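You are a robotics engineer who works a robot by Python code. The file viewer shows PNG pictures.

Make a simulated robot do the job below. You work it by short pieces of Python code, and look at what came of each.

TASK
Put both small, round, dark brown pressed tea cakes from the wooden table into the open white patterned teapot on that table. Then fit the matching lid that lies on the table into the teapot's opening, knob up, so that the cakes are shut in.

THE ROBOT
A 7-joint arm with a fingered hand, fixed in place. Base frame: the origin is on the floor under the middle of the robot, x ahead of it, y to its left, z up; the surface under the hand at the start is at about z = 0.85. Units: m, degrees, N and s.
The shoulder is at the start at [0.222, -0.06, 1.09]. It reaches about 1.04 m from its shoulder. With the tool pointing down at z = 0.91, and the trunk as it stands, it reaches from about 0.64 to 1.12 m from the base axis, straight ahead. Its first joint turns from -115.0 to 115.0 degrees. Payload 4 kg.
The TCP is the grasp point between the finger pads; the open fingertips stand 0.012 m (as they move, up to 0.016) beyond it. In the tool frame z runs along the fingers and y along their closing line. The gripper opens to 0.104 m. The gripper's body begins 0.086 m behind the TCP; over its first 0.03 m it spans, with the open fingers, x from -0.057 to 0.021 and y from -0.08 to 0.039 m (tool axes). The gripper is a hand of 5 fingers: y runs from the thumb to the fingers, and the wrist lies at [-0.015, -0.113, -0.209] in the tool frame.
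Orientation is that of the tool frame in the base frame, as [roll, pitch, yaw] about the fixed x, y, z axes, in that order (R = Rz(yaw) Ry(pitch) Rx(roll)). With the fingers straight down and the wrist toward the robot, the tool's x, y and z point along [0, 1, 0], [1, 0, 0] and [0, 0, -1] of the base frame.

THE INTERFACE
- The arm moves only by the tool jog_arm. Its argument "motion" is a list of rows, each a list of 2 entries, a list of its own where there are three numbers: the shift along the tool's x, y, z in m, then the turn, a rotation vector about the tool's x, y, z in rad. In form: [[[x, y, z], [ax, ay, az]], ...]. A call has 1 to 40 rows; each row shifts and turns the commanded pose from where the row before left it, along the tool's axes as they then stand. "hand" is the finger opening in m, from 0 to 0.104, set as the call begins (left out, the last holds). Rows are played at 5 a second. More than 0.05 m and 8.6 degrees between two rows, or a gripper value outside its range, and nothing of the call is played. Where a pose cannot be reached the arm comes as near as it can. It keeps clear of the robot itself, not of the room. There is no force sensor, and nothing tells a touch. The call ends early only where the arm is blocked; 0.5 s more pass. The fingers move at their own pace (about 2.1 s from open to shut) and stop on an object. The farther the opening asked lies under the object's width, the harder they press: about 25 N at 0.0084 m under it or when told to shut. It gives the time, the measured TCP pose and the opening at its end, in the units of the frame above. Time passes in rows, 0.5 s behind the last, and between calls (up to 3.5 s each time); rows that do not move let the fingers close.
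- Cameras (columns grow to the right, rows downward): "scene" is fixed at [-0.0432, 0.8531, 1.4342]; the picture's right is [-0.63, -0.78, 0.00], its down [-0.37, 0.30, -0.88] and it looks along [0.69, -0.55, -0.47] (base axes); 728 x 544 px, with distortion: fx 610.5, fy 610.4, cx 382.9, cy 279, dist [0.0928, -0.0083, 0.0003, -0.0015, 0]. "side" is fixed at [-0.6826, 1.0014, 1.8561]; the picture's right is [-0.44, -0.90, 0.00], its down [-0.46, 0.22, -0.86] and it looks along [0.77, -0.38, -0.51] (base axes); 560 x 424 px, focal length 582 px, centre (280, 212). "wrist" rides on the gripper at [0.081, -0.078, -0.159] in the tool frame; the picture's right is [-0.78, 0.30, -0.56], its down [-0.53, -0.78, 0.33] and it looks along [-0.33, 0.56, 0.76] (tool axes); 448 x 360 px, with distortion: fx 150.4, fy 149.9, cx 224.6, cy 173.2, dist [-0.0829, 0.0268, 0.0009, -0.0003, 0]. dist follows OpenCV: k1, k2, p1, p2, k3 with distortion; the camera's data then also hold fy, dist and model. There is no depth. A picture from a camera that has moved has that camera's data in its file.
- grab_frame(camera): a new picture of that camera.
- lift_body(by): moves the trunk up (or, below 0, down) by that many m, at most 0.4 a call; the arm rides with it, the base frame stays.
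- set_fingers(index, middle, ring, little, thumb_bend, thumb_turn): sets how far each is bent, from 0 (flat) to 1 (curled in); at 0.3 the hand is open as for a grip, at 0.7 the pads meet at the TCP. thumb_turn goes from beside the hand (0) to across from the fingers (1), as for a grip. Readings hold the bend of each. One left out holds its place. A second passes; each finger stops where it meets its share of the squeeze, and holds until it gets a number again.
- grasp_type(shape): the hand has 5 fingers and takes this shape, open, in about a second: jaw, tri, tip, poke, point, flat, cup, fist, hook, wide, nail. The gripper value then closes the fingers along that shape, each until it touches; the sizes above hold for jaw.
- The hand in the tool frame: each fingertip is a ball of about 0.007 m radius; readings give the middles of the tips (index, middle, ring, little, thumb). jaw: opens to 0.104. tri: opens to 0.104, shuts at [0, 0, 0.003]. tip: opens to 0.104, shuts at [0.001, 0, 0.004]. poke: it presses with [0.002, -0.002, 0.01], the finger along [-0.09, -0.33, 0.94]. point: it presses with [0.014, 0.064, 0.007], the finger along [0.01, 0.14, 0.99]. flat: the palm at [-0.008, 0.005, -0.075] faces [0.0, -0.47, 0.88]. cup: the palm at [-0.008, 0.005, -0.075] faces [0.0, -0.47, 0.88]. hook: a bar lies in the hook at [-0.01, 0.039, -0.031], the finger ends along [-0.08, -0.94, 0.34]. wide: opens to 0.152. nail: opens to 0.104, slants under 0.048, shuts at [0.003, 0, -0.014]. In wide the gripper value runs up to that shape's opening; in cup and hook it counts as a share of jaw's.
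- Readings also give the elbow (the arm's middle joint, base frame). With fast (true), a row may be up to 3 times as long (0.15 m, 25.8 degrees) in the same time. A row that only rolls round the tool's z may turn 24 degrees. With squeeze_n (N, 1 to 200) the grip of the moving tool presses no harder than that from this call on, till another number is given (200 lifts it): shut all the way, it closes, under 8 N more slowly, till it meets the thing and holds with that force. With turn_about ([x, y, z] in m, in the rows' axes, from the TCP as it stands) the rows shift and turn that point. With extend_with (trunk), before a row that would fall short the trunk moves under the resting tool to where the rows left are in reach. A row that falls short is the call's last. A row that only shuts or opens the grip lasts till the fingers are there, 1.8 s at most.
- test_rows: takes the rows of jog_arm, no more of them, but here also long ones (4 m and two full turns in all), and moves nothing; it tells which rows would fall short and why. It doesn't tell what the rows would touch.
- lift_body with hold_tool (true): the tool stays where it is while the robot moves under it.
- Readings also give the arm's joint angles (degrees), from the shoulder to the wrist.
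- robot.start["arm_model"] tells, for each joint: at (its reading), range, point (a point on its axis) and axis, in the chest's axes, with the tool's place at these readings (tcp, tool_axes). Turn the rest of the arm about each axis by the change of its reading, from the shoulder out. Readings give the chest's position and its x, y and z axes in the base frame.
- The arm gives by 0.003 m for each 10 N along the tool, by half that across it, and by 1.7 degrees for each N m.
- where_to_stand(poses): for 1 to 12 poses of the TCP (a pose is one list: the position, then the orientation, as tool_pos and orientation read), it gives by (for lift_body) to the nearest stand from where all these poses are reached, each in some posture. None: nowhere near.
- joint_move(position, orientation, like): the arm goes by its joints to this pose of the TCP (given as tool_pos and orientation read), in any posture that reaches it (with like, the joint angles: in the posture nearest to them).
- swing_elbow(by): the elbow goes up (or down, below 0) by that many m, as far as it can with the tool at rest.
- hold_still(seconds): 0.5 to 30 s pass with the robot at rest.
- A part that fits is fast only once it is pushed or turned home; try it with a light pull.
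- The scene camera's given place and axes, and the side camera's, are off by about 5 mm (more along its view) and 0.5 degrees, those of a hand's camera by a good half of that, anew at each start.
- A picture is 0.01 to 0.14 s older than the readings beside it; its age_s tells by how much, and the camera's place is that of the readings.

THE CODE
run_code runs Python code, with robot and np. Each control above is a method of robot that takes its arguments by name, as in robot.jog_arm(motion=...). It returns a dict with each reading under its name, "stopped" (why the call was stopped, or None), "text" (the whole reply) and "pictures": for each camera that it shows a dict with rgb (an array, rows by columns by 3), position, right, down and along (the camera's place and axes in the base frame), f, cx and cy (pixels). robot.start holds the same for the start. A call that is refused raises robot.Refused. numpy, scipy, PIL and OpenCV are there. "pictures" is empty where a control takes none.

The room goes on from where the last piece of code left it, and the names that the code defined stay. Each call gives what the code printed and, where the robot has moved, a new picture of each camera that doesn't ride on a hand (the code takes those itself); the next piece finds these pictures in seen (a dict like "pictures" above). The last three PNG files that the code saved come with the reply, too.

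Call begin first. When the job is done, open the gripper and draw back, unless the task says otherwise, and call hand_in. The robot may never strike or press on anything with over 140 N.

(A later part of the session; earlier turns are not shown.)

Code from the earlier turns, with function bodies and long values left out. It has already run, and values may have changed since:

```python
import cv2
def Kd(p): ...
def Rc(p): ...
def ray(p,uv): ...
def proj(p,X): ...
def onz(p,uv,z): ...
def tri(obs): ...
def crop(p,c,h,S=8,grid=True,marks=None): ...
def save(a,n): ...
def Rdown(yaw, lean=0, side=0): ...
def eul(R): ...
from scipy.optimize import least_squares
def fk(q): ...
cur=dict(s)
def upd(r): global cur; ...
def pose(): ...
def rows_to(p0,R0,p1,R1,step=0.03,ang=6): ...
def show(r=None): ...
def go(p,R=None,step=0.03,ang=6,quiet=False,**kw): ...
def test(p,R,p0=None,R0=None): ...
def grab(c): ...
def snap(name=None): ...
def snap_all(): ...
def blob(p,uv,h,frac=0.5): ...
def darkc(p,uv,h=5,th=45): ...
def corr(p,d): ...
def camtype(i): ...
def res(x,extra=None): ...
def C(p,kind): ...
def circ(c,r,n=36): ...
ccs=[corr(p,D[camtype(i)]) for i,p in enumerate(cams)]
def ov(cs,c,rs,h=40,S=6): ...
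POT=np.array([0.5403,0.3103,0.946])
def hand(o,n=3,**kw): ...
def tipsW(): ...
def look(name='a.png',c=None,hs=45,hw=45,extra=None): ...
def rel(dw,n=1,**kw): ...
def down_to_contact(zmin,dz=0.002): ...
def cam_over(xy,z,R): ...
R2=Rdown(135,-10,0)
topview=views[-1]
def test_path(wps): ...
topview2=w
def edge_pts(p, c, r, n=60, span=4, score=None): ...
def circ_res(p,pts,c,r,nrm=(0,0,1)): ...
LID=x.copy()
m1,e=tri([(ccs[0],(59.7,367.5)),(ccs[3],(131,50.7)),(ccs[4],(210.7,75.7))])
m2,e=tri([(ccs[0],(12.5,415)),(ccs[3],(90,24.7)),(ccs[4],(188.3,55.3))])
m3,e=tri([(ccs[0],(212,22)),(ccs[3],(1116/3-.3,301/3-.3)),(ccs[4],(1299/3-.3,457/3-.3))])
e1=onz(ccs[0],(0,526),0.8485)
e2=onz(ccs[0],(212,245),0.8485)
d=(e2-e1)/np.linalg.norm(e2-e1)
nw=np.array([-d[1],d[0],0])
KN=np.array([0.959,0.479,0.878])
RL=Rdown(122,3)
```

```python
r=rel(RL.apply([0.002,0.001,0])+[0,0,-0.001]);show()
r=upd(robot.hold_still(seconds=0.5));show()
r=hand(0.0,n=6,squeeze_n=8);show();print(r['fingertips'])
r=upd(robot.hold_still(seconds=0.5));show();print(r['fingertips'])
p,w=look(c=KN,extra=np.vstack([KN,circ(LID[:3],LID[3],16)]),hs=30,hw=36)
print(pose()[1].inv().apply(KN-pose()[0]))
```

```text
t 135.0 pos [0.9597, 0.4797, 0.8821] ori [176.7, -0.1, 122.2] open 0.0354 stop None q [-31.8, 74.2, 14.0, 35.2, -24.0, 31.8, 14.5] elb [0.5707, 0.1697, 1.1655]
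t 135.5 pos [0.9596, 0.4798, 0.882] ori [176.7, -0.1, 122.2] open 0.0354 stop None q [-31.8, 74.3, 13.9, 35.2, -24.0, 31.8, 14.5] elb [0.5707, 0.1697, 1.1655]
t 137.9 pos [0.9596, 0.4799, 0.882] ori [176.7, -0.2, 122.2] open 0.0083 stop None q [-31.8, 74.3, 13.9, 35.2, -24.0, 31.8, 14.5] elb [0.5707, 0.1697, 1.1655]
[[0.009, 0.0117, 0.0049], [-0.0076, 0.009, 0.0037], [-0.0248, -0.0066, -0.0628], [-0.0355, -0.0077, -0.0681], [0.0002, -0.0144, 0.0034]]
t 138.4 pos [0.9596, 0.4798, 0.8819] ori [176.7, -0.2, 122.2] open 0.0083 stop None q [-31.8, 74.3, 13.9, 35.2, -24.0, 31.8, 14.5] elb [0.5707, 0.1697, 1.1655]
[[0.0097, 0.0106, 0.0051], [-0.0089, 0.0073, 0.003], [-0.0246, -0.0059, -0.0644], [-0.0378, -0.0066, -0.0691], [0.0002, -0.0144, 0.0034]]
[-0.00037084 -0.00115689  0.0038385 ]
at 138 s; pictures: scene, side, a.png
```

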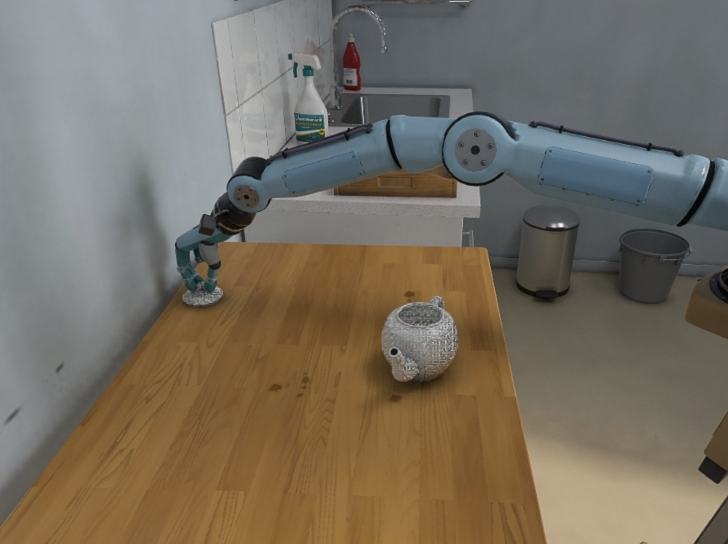

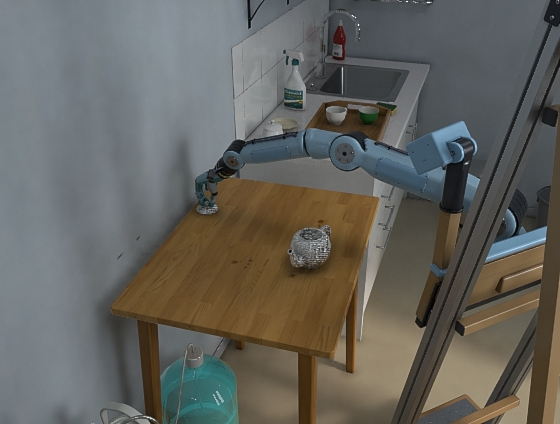

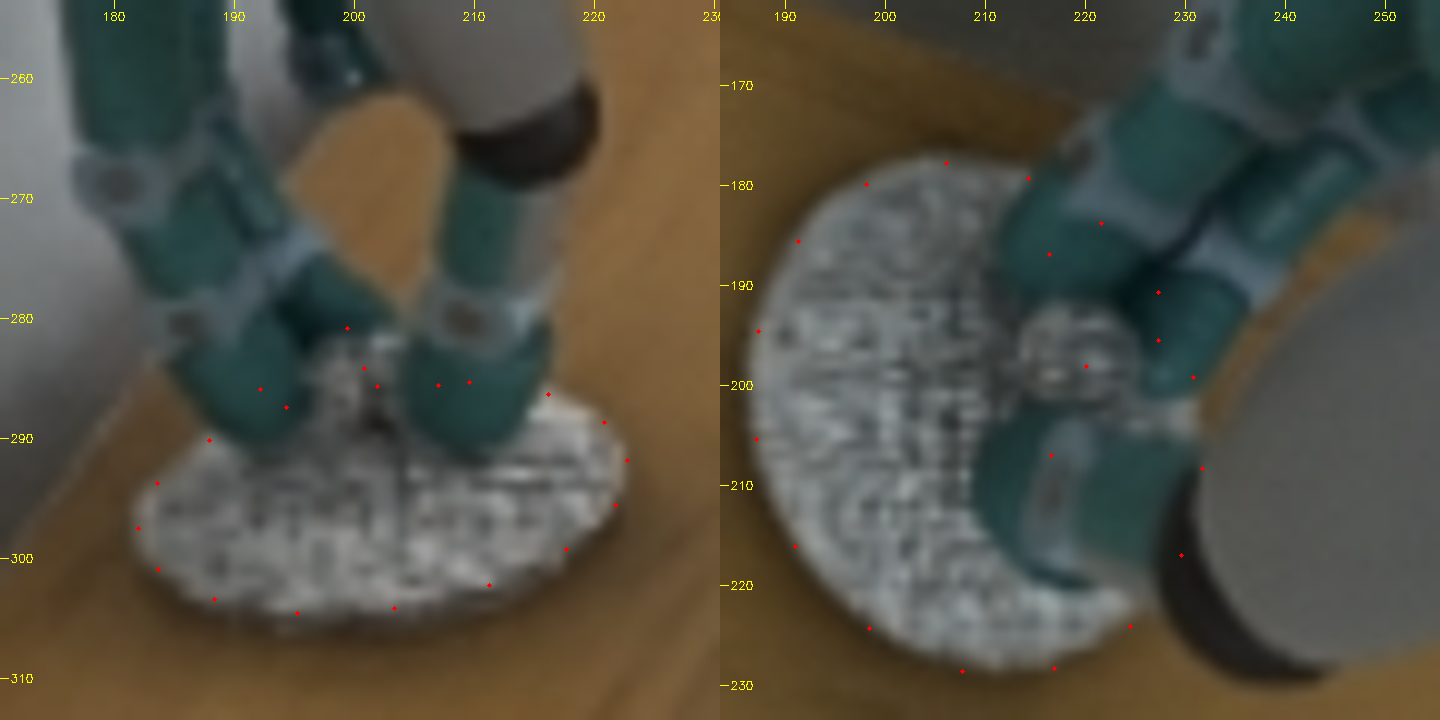

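```python
w_grasp=w;pose_grasp=pose()
r=rel([-0.001,-0.001,0.012],4);show();print(r['fingertips'])
r=upd(robot.hold_still(seconds=1.5));show();print(r['fingertips'])
def lid_in_world():
    p,R=pose();pg,Rg=pose_grasp
    return p+R.apply(Rg.inv().apply(circ(LID[:3],LID[3],16)-pg))
p,w=look(c=KN+[0,0,0.005],extra=lid_in_world(),hs=30,hw=36)
```

```text
t 139.8 pos [0.9572, 0.4796, 0.8942] ori [176.8, -0.1, 122.2] open 0.0083 stop None q [-31.8, 73.1, 14.0, 35.7, -23.8, 32.5, 14.5] elb [0.5687, 0.1689, 1.1757]
[[0.009, 0.012, 0.0049], [-0.0089, 0.0073, 0.003], [-0.0242, -0.0043, -0.0647], [-0.0369, -0.0062, -0.0703], [0.0002, -0.0144, 0.0034]]
t 141.3 pos [0.9572, 0.4797, 0.8943] ori [176.7, -0.1, 122.2] open 0.0078 stop None q [-31.8, 73.2, 14.0, 35.7, -23.8, 32.5, 14.5] elb [0.5708, 0.1672, 1.1764]
[[0.009, 0.012, 0.0049], [-0.0092, 0.0099, 0.0041], [-0.0242, -0.0043, -0.0647], [-0.0369, -0.0062, -0.0703], [0.0002, -0.0144, 0.0034]]
at 141 s; pictures: scene, side, a.png
```

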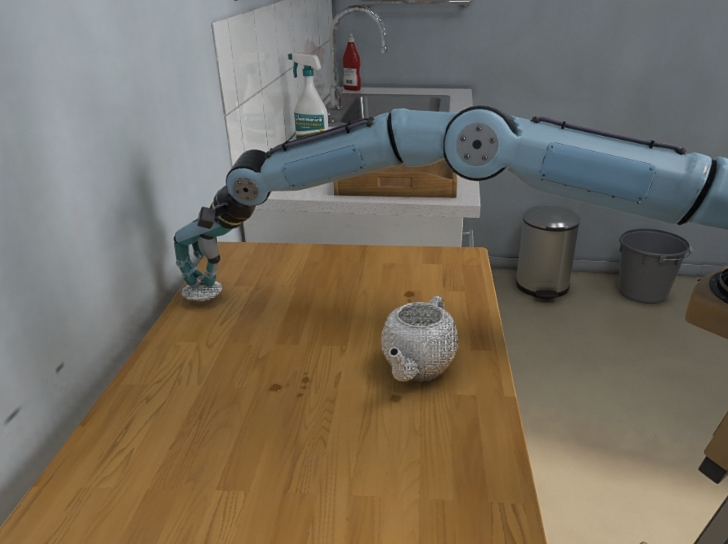

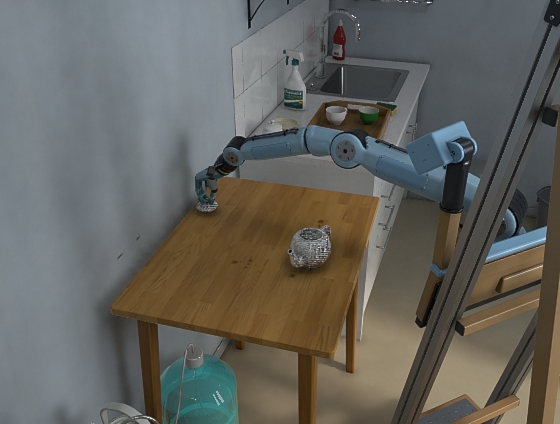

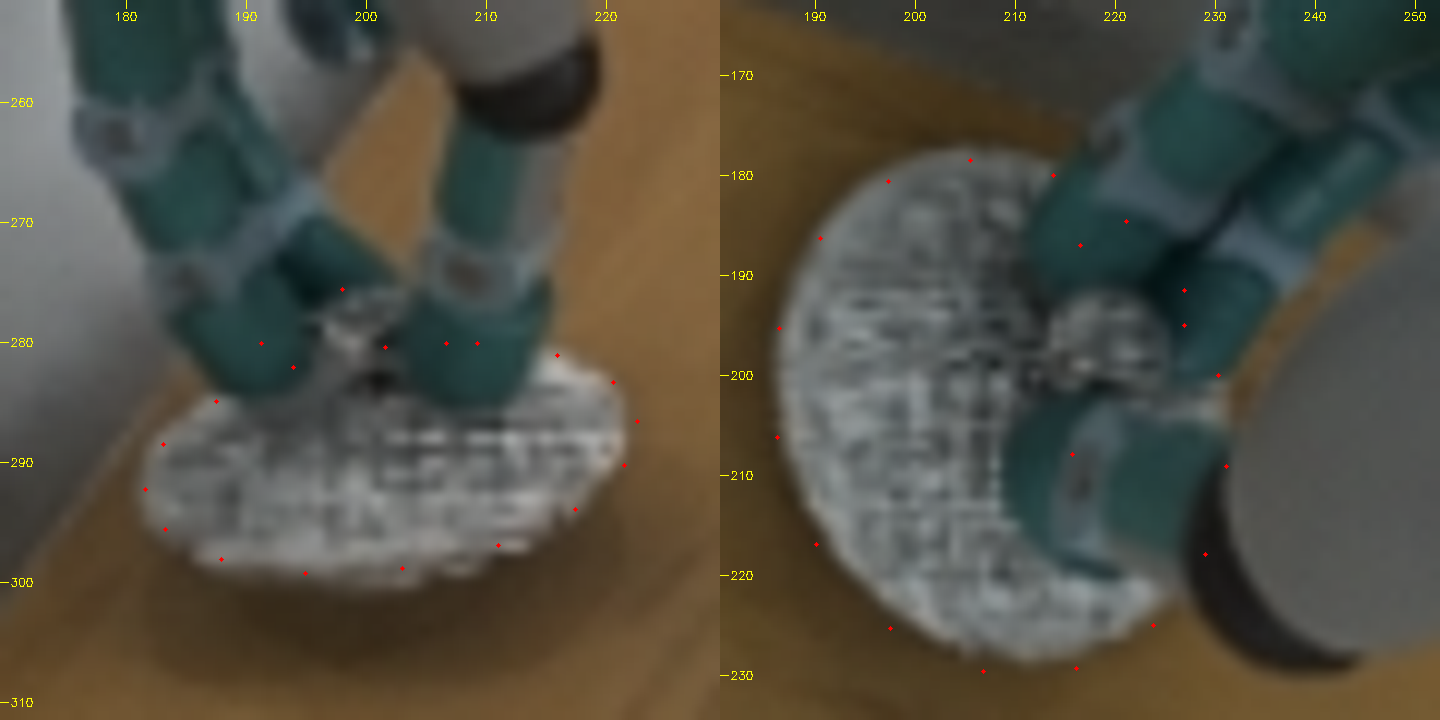

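```python
go([0.93,0.465,0.905],step=0.008)
go([0.70,0.46,0.905],Rdown(135,3),step=0.012,ang=2)
r=upd(robot.hold_still(seconds=0.5));show();print(r['fingertips'])
p,w=look(c=pose()[0]-[0,0,0.015],extra=lid_in_world(),hs=36,hw=36)
held=[(p,w,grab('side'),pose())]
```

```text
t 142.7 pos [0.9317, 0.4654, 0.9029] ori [176.7, -0.1, 122.2] open 0.0078 stop None q [-31.6, 64.9, 10.9, 51.5, -24.6, 25.0, 19.2] elb [0.5601, 0.1586, 1.235]
t 147.1 pos [0.7, 0.4585, 0.9069] ori [177.1, 0.1, 134.8] open 0.0078 stop None q [-48.5, 41.8, -2.9, 99.3, -24.4, -1.0, 26.7] elb [0.4273, 0.1733, 1.3784]
t 147.6 pos [0.6997, 0.4586, 0.9069] ori [177.3, 0.1, 134.9] open 0.0078 stop None q [-48.5, 41.8, -2.8, 99.3, -24.5, -1.0, 26.7] elb [0.4273, 0.1733, 1.3784]
[[0.009, 0.012, 0.0049], [-0.0092, 0.0099, 0.0041], [-0.0242, -0.0043, -0.0647], [-0.0369, -0.0062, -0.0703], [0.0002, -0.0144, 0.0034]]
at 148 s; pictures: scene, side, a.png
```

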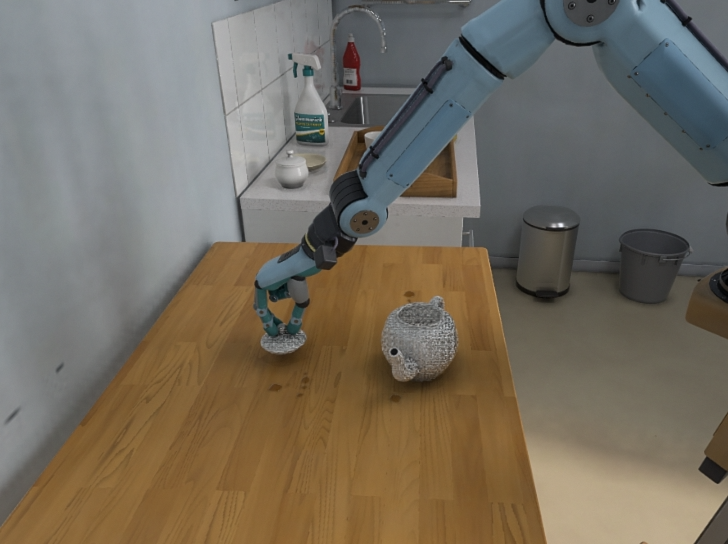

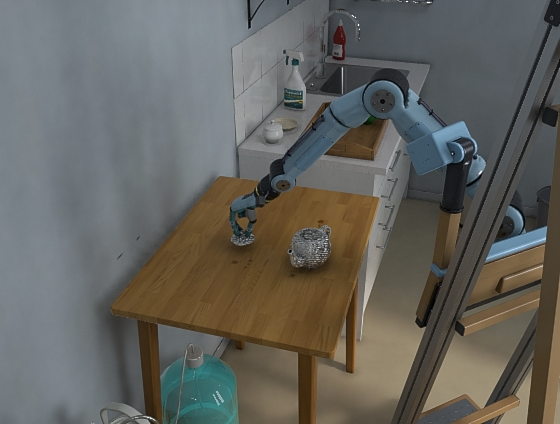

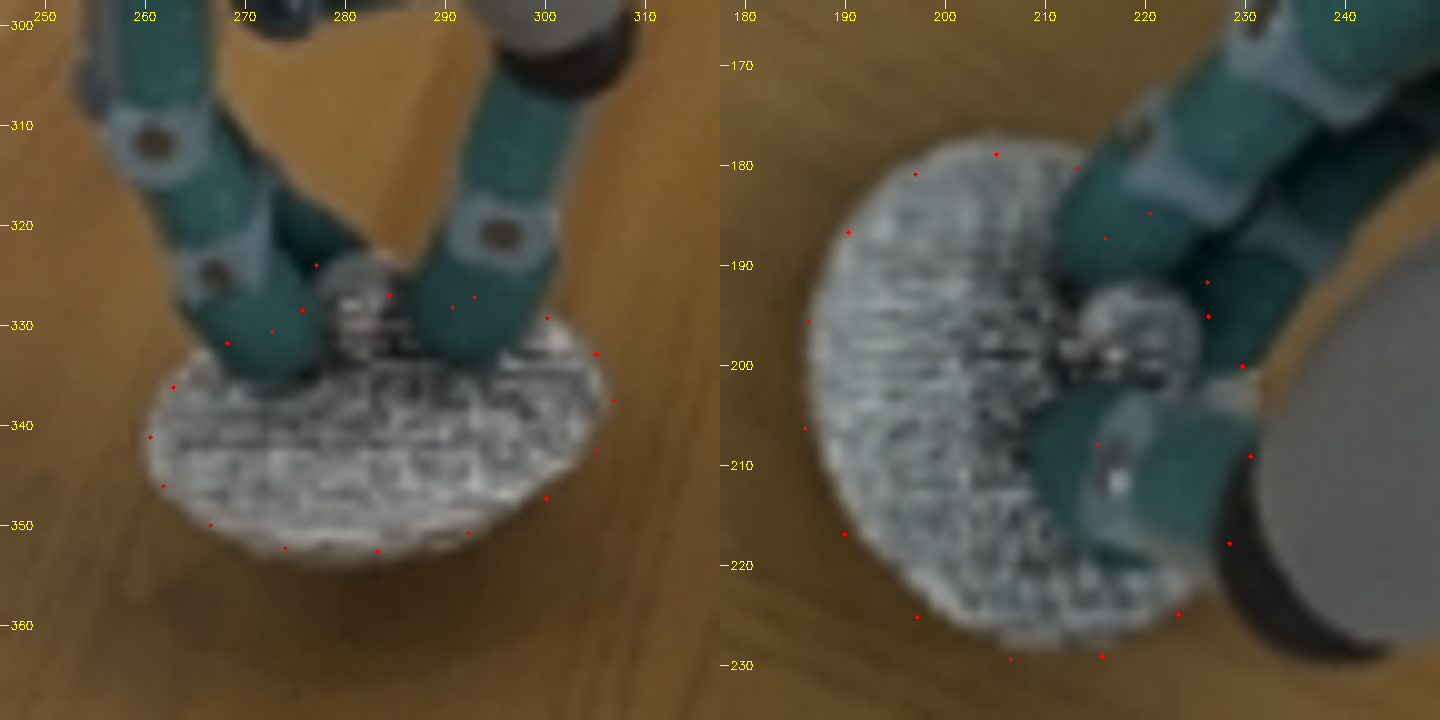

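```python
go([0.68,0.47,0.915],Rdown(165,3),step=0.012,ang=3)
r=upd(robot.hold_still(seconds=0.5))
held.append((grab('scene'),snap(),grab('side'),pose()))
go([0.68,0.45,0.915],Rdown(135,3),step=0.012,ang=3)
r=upd(robot.hold_still(seconds=0.5))
held.append((grab('scene'),snap(),grab('side'),pose()))
pg,Rg=pose_grasp
c_t=Rg.inv().apply(LID[:3]-pg);n_t=Rg.inv().apply([0,0,1]);print(c_t,n_t)
def circ3(c,nrm,r,n):
    nrm=np.array(nrm)/np.linalg.norm(nrm);a=np.cross([0,1,0],nrm);a/=np.linalg.norm(a);b=np.cross(nrm,a)
    t=np.linspace(0,2*np.pi,n,endpoint=False);return c+r*(np.cos(t)[:,None]*a+np.sin(t)[:,None]*b)
def edges3(p,P3,span=3,sign=1,need_wood=True):
    im=p['rgb'].astype(np.float32);g=im[:,:,2]
    uv=proj(p,P3);n=len(uv);cc=uv.mean(0);out=[];ts=np.linspace(-span,span,int(span*10)+1)
    for i in range(n):
        tng=uv[(i+1)%n]-uv[i-1];nr=np.array([tng[1],-tng[0]]);nr/=np.linalg.norm(nr)
        if nr@(uv[i]-cc)<0:nr=-nr
        P=(uv[i]+ts[:,None]*nr).astype(np.float32)
        col=cv2.remap(im,P[None,:,0],P[None,:,1],cv2.INTER_CUBIC)[0]
        if need_wood:
            o=col[-1];q=col[0]
            if not(o[0]>1.6*o[2] and abs(q[0]-q[2])<0.22*q[2] and q[2]>70): continue
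            v=(col[:,0]-col[:,2])/(col.sum(1)+1);v=col[:,2]
        else: v=col[:,2]
        d=-sign*np.gradient(v);out.append(P[np.argmax(d)])
    return np.array(out)
def lidfit(H,x):
    for it in range(2):
        data=[]
        for ps,w,sdd,(pp,RR) in H:
            P3=pp+RR.apply(circ3(x[:3],[x[3],x[4],-1],LID[3],72))
            for q in (C(ps,'scene'),C(w,'wrist')): data.append((q,edges3(q,P3),pp,RR))
        f=lambda x:np.concatenate([circ_res(q,e,pp+RR.apply(x[:3]),LID[3],RR.apply([x[3],x[4],-1])) for q,e,pp,RR in data])/0.0007
        x=least_squares(f,x,loss='cauchy',x_scale=[.001]*3+[.02]*2).x
    return x,data
xl0=np.r_[c_t,n_t[:2]]
xl,data=lidfit(held,xl0);print(xl.round(4))
for h in held: print(lidfit([h],xl)[0].round(4))
t=[crop(q,e.mean(0),36,6,True,np.vstack([e])) for q,e,pp,RR in data]
save(np.vstack([np.hstack(t[0::2]),np.hstack(t[1::2])]),'a.png')
```

```text
t 150.6 pos [0.6794, 0.4701, 0.9157] ori [176.8, -0.2, 165.0] open 0.009 stop None q [-13.6, 51.6, 44.0, 95.4, -44.3, 11.4, 0.7] elb [0.5523, 0.0474, 1.329]
t 153.9 pos [0.6811, 0.4489, 0.9156] ori [177.0, 0.5, 135.2] open 0.0091 stop None q [-51.6, 39.4, -5.7, 103.1, -24.3, -2.6, 27.8] elb [0.4096, 0.1692, 1.394]
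[-0.00057742 -0.00241307  0.02639114] [ 0.00349065  0.05756368 -0.99833573]
[ 0.0013 -0.0009  0.0248  0.0446  0.0788]
[ 0.0003 -0.0009  0.025  -0.0114  0.0691]
[ 0.0012 -0.0018  0.0251 -0.0027  0.0575]
[ 0.0026 -0.0002  0.0263 -0.0143  0.0389]
at 154 s; pictures: scene, side, a.png
```

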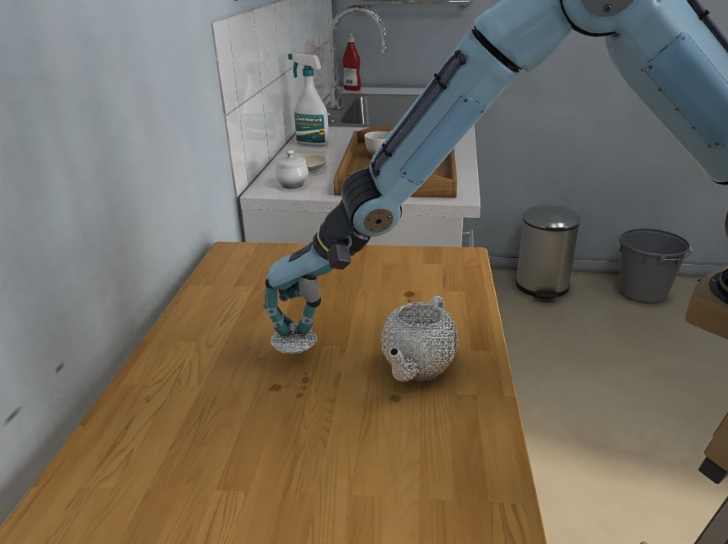

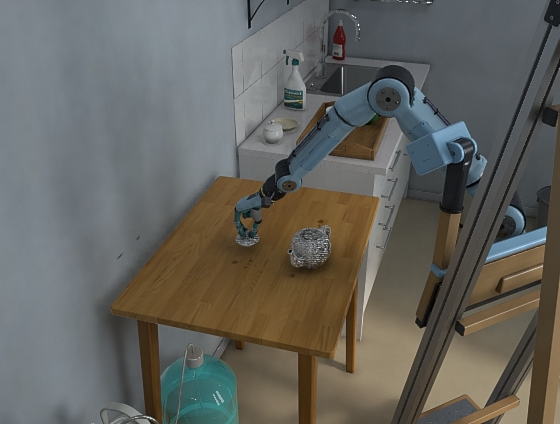

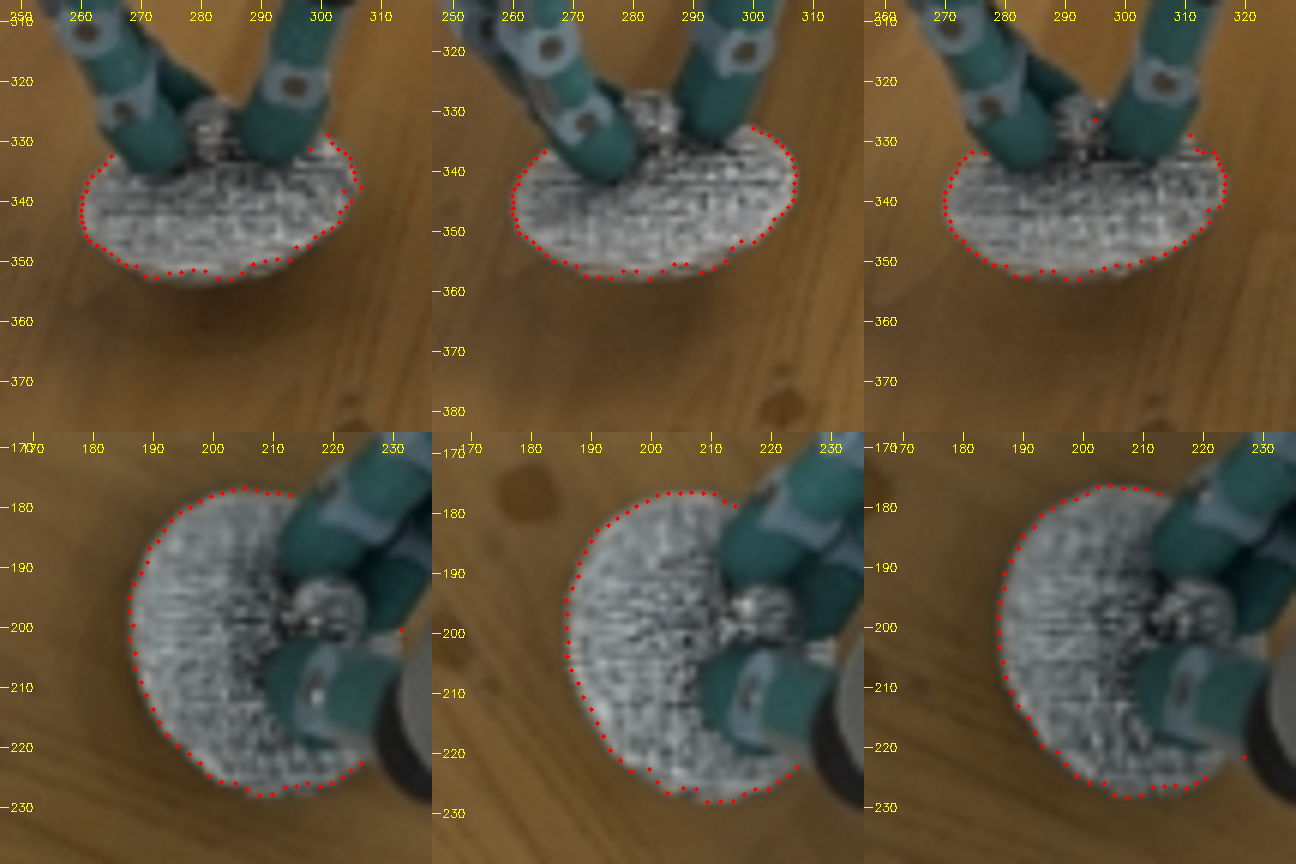

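```python
pv=[ccs[0],ccs[3],ccs[4],ccs[5],ccs[6],C(topview,'wrist'),C(topview2,'wrist'),C(held[-1][0],'scene')]
xp=np.r_[POT,0.032]
def blurred(q):
    q=dict(q);q['rgb']=cv2.GaussianBlur(q['rgb'],(0,0),0.7);return q
for it in range(3):
    E=[edges3(blurred(q),circ(xp[:3],xp[3],72),span=3,sign=-1,need_wood=False) for q in pv]
    xp=least_squares(lambda x:np.concatenate([circ_res(q,e,x[:3],x[3]) for q,e in zip(pv,E)])/0.001,xp,loss='cauchy',x_scale=0.001).x
print(xp.round(4))
for q,e in zip(pv,E):
    so=least_squares(lambda y:circ_res(q,e,np.r_[y[:2],xp[2]],y[2])/0.001,xp[[0,1,3]],loss='cauchy',x_scale=0.001);print(so.x.round(4))
t=[crop(q,e.mean(0),36,5,True,e) for q,e in zip(pv,E)]
save(np.vstack([np.hstack(t[:4]),np.hstack(t[4:])]),'a.png')
```

```text
[0.5423 0.3095 0.9443 0.0322]
[0.5423 0.309  0.0318]
[0.5417 0.3097 0.0326]
[0.5415 0.3104 0.0324]
[0.5422 0.3095 0.0318]
[0.5415 0.3102 0.0314]
[0.5429 0.3093 0.0325]
[0.5428 0.3094 0.0325]
[0.5421 0.3095 0.0316]
at 154 s; pictures: a.png
```

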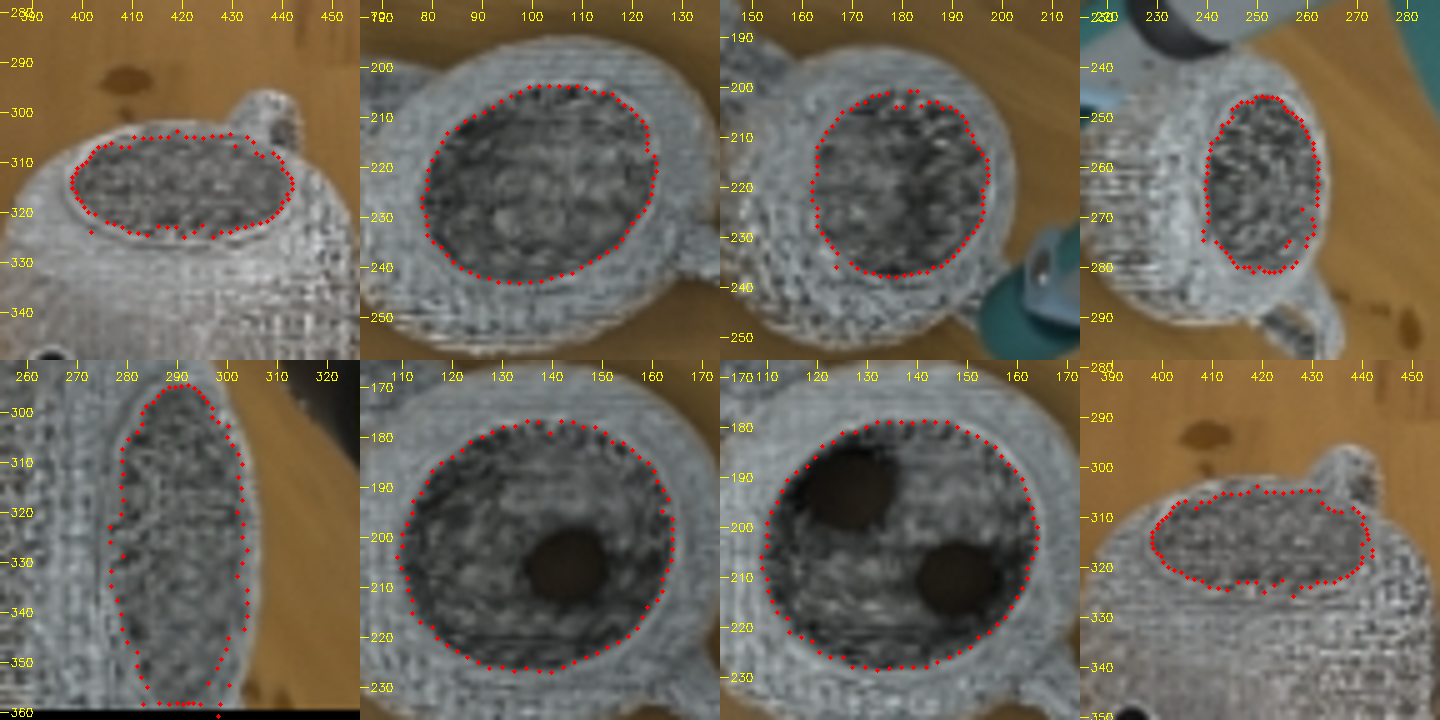

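```python
POT=np.array([0.5422,0.3096,0.9455])
c_t=np.array([0.001,-0.001,0.0255]);
RP=Rdown(135,3)
go([0.68,0.45,1.01],RP,step=0.012)
tg=POT-RP.apply(c_t);print(tg)
go([tg[0],tg[1],1.01],RP,step=0.012)
go([tg[0],tg[1],0.992],RP,step=0.005)
r=upd(robot.hold_still(seconds=0.5));show()
def lidw(x=None):
    p,R=pose();return p+R.apply(circ3(c_t,[0,0.055,-1],LID[3],24))
p,w=look(c=POT+[0,0,0.015],extra=np.vstack([lidw(),circ(POT,0.0322,16)]),hs=40,hw=45)
```

```text
t 157.2 pos [0.6794, 0.4509, 1.0095] ori [176.7, -0.4, 135.2] open 0.0091 stop None q [-43.1, 30.9, 5.5, 100.7, -24.0, 8.8, 24.3] elb [0.4032, 0.1148, 1.4346]
[0.54266956 0.30865535 0.97101739]
t 161.2 pos [0.5417, 0.308, 1.0105] ori [177.1, 0.0, 134.8] open 0.0091 stop None q [-68.4, 10.8, -22.0, 134.9, -19.4, -5.2, 23.5] elb [0.2777, 0.0407, 1.4988]
t 162.4 pos [0.5432, 0.3087, 0.9917] ori [177.1, 0.0, 135.2] open 0.0091 stop None q [-68.8, 13.7, -23.1, 135.6, -22.0, -8.8, 26.1] elb [0.2853, 0.062, 1.4947]
t 162.9 pos [0.5432, 0.3087, 0.9915] ori [177.1, 0.0, 135.2] open 0.0091 stop None q [-68.7, 13.7, -22.9, 135.6, -22.1, -8.8, 26.1] elb [0.285, 0.0605, 1.4948]
at 163 s; pictures: scene, side, a.png
```

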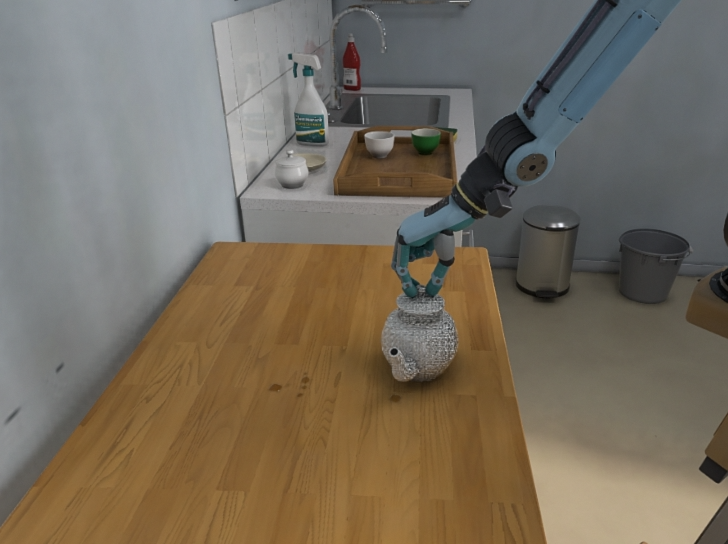

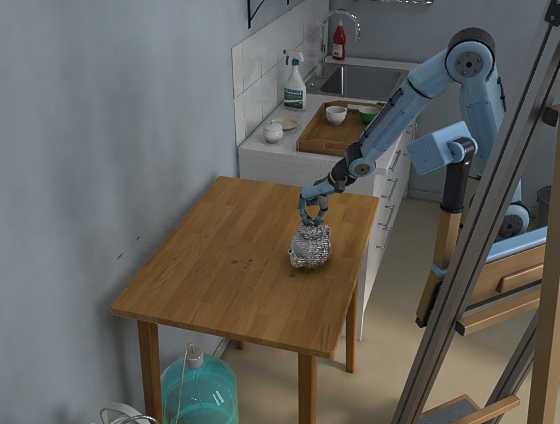

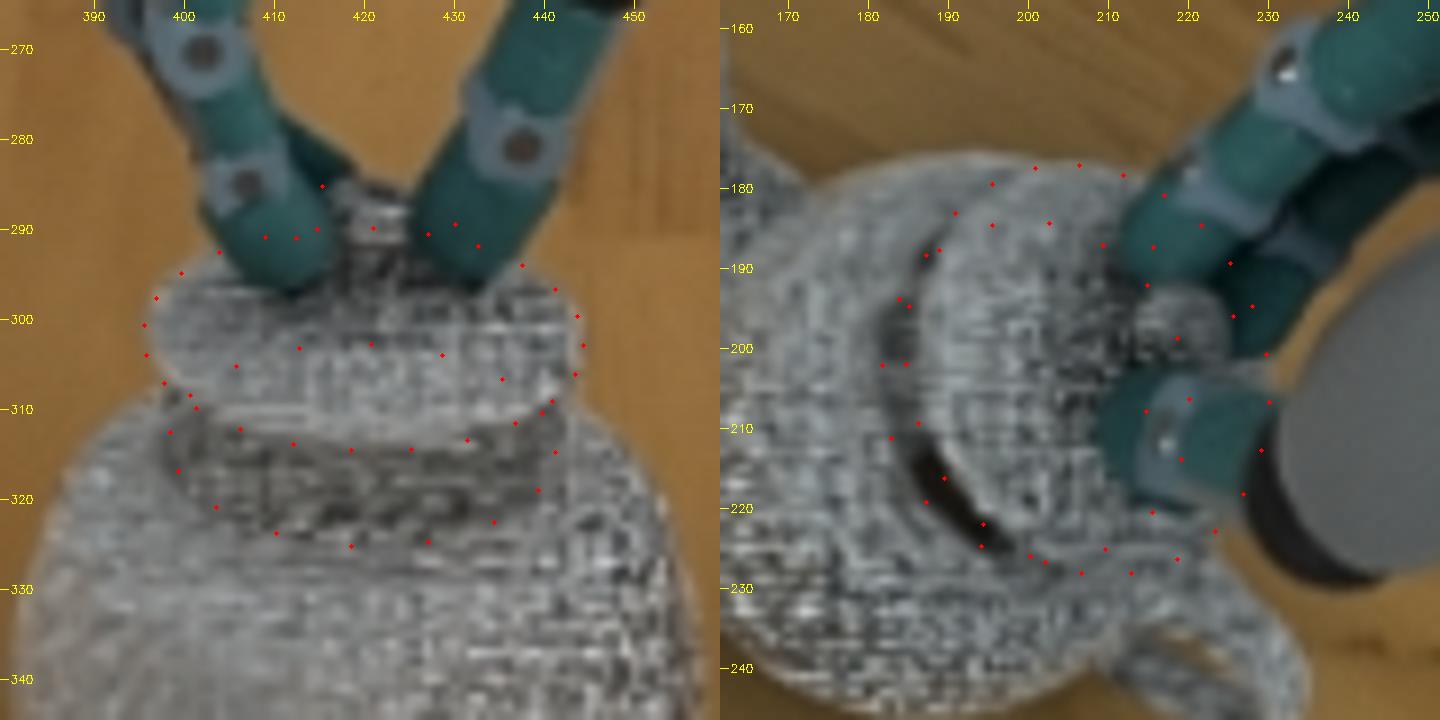

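```python
c_t=np.array([0.0002,-0.001,0.025]);tg=POT-RP.apply(c_t);print(tg)
p0,_=pose()
r=rel([tg[0]-p0[0],tg[1]-p0[1],-0.009],3);show()
r=upd(robot.hold_still(seconds=0.5));show()
p,w=look(c=POT+[0,0,0.012],extra=np.vstack([lidw()]),hs=36,hw=36)
```

```text
[0.54212238 0.30923954 0.97051807]
t 163.9 pos [0.5416, 0.3092, 0.9836] ori [177.1, 0.0, 135.2] open 0.0091 stop None q [-69.7, 14.9, -23.9, 136.1, -20.9, -10.4, 25.5] elb [0.2867, 0.0709, 1.4944]
t 164.4 pos [0.5415, 0.3092, 0.9834] ori [177.1, 0.0, 135.2] open 0.0091 stop None q [-69.8, 14.9, -23.9, 136.1, -20.9, -10.4, 25.5] elb [0.2876, 0.071, 1.4882]
at 164 s; pictures: scene, side, a.png
```

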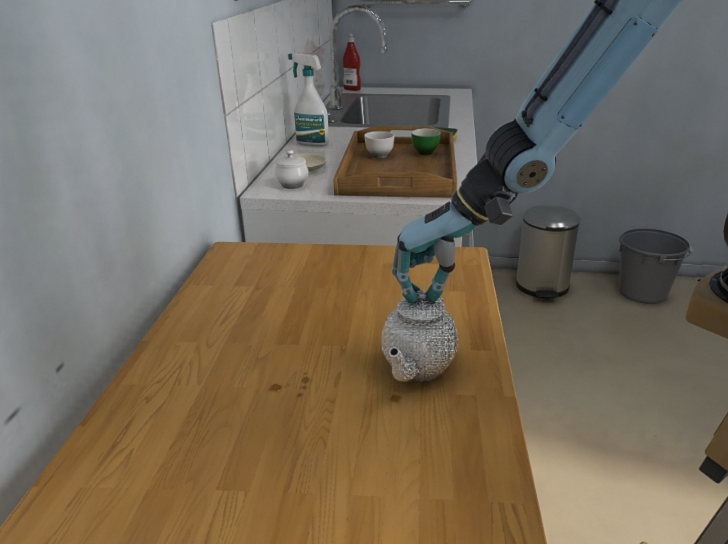

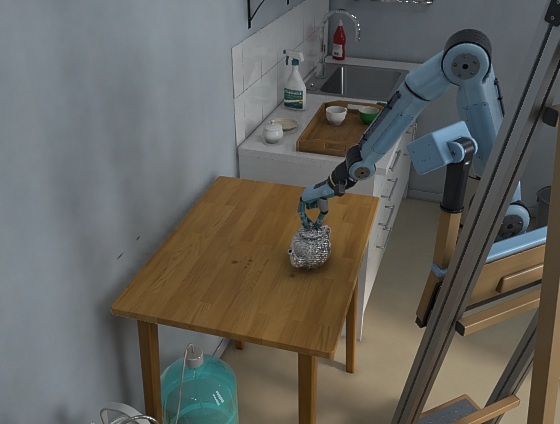

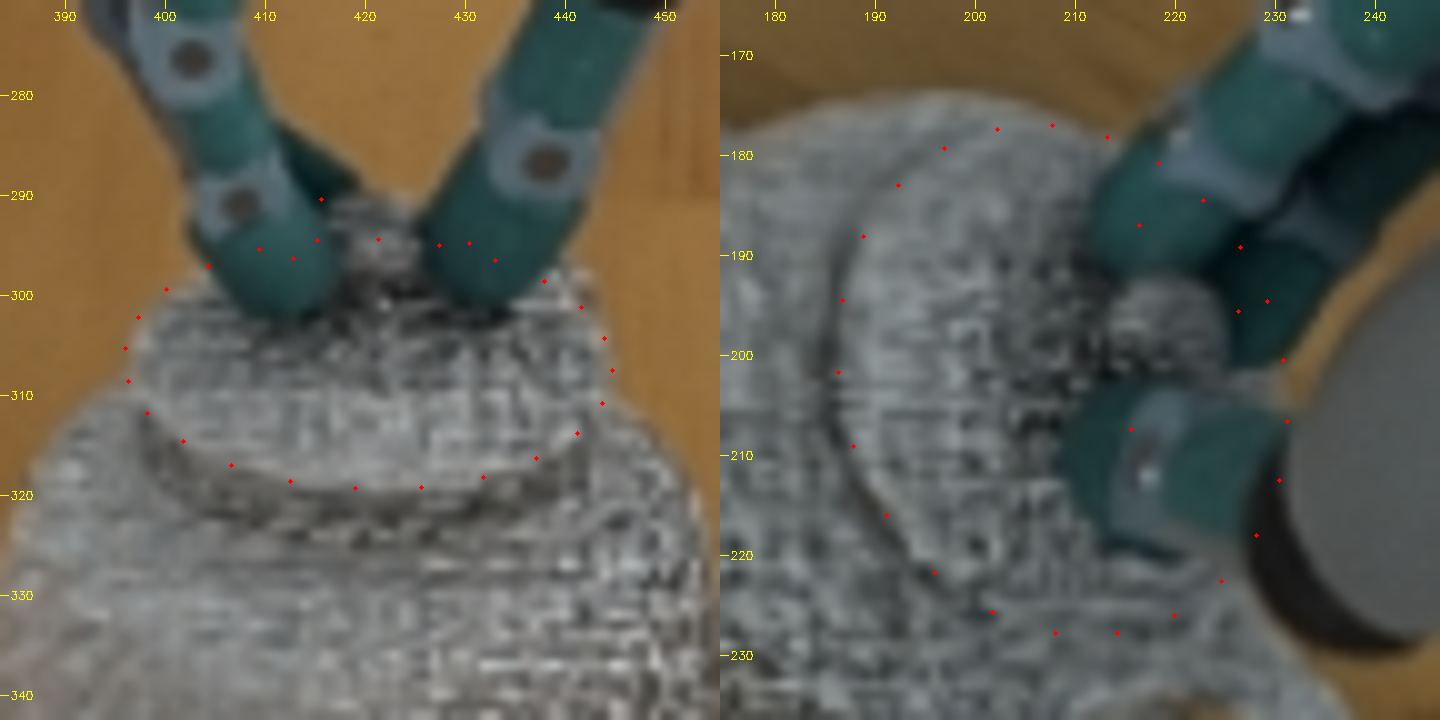

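```python
r=rel([0.0005,0.0005,-0.003]);show()
zc=0.980;tiles=[];tiles2=[]
for i in range(6):
    r=rel([0,0,-0.002]);zc-=0.002
    print(round(zc,4),r['tool_pos'],r['orientation'],r['opening'],r['stopped'],[r['fingertips'][k] for k in (0,1,4)])
    tiles.append(crop(grab('scene'),(420,312),30,4));tiles2.append(crop(grab('wrist'),(208,200),30,4))
    if r['tool_pos'][2]-zc>0.002: break
save(np.vstack([np.hstack(tiles),np.hstack(tiles2)]),'b.png')
p,w=look(c=POT+[0,0,0.008],extra=np.vstack([circ(POT+[0,0,0.001],LID[3],24)]),hs=36,hw=36)
```

```text
t 165.0 pos [0.5426, 0.3101, 0.9798] ori [177.1, 0.0, 135.2] open 0.0091 stop None q [-69.5, 15.5, -23.7, 136.0, -21.0, -10.9, 25.6] elb [0.2874, 0.0755, 1.4896]
0.978 [0.5422, 0.3103, 0.9777] [177.1, 0.0, 135.2] 0.0091 None [[0.0092, 0.0111, 0.0036], [-0.0088, 0.0079, 0.0034], [0.0002, -0.0144, 0.0034]]
0.976 [0.543, 0.3111, 0.976] [177.3, -0.1, 135.2] 0.0091 None [[0.0092, 0.0111, 0.0036], [-0.0088, 0.0079, 0.0034], [0.0002, -0.0144, 0.0034]]
0.974 [0.5419, 0.3104, 0.9746] [177.3, -0.1, 135.2] 0.0091 None [[0.0092, 0.0111, 0.0036], [-0.0088, 0.0079, 0.0034], [0.0002, -0.0144, 0.0034]]
0.972 [0.5425, 0.3096, 0.9737] [177.1, 0.0, 135.2] 0.0088 None [[0.0092, 0.0111, 0.0036], [-0.0088, 0.0079, 0.0034], [0.0002, -0.0144, 0.0034]]
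0.97 [0.5425, 0.3096, 0.9733] [177.1, 0.0, 135.2] 0.0088 None [[0.0092, 0.0111, 0.0036], [-0.0088, 0.0079, 0.0034], [0.0002, -0.0144, 0.0034]]
at 168 s; pictures: scene, side, b.png, a.png
```

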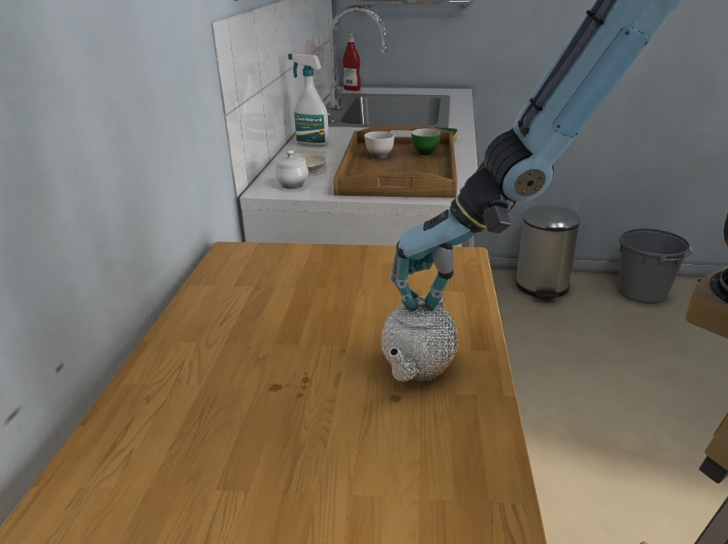

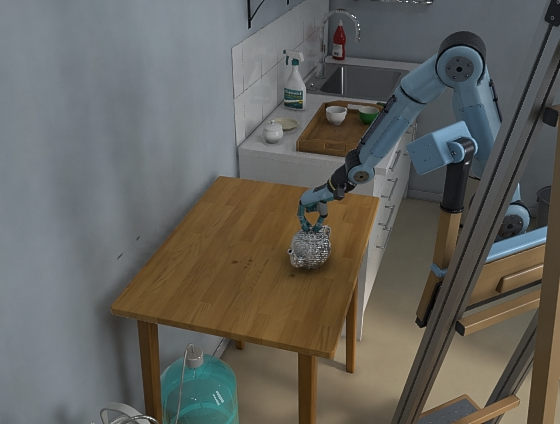

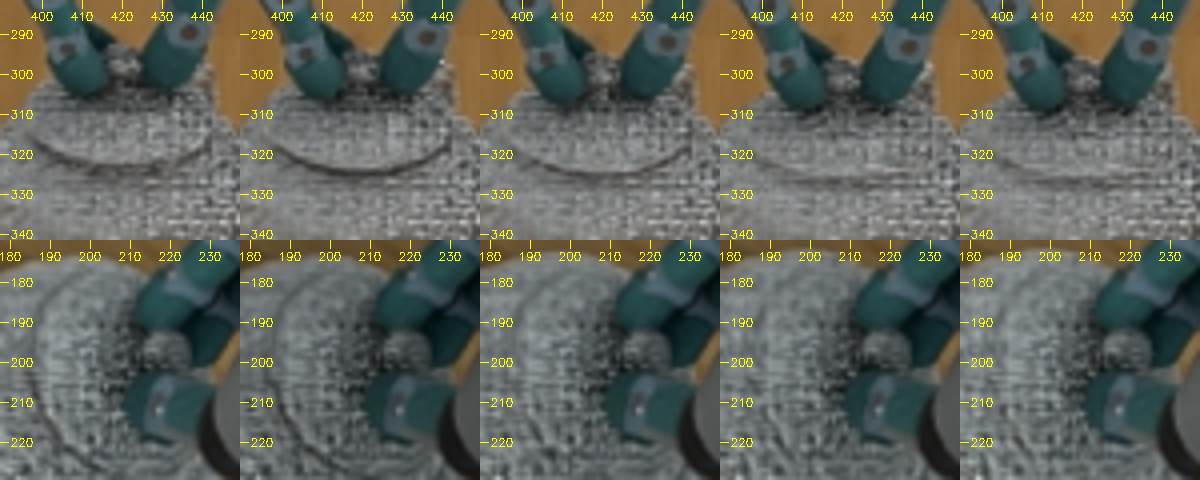

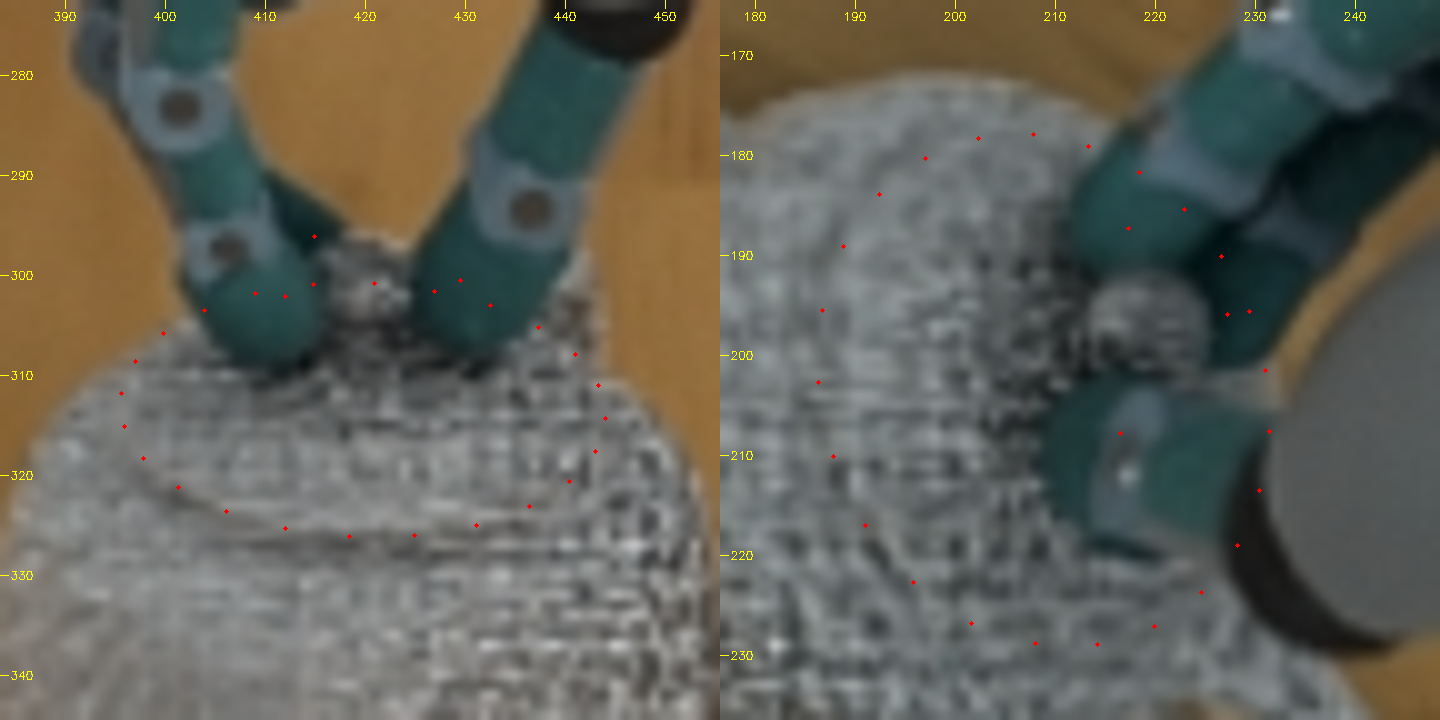

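```python
r=rel([0,0,0.0025]);show()
r=hand(0.036,n=5);show()
r=upd(robot.hold_still(seconds=0.5))
r=rel([0,0,0.05],5);show()
go(cam_over(POT,1.02,R2),R2)
r=upd(robot.hold_still(seconds=0.5))
w=snap();p=grab('scene');fin=[w]
a=crop(p,(420,325),45,8);b=crop(w,proj(C(w,'wrist'),POT)[0],45,8)
save(np.hstack([a,b]),'a.png')
```

```text
t 168.2 pos [0.5425, 0.3091, 0.9734] ori [177.1, 0.0, 135.2] open 0.0093 stop None q [-69.7, 16.7, -24.1, 136.4, -20.3, -12.5, 25.2] elb [0.291, 0.0805, 1.4882]
t 170.5 pos [0.5426, 0.3091, 0.9734] ori [177.1, 0.0, 135.2] open 0.0357 stop None q [-69.6, 16.6, -24.1, 136.4, -20.4, -12.4, 25.2] elb [0.291, 0.0805, 1.4882]
t 172.5 pos [0.5421, 0.3104, 1.0229] ori [177.1, 0.0, 135.2] open 0.0357 stop None q [-66.4, 9.4, -19.6, 134.0, -22.9, -3.0, 26.3] elb [0.2743, 0.0314, 1.5018]
t 174.1 pos [0.6338, 0.2852, 1.0187] ori [-169.9, 0.0, 135.0] open 0.0357 stop None q [-12.5, 19.9, 29.8, 116.7, -20.4, 20.0, 11.1] elb [0.391, -0.0032, 1.4767]
at 175 s; pictures: scene, side, a.png
```

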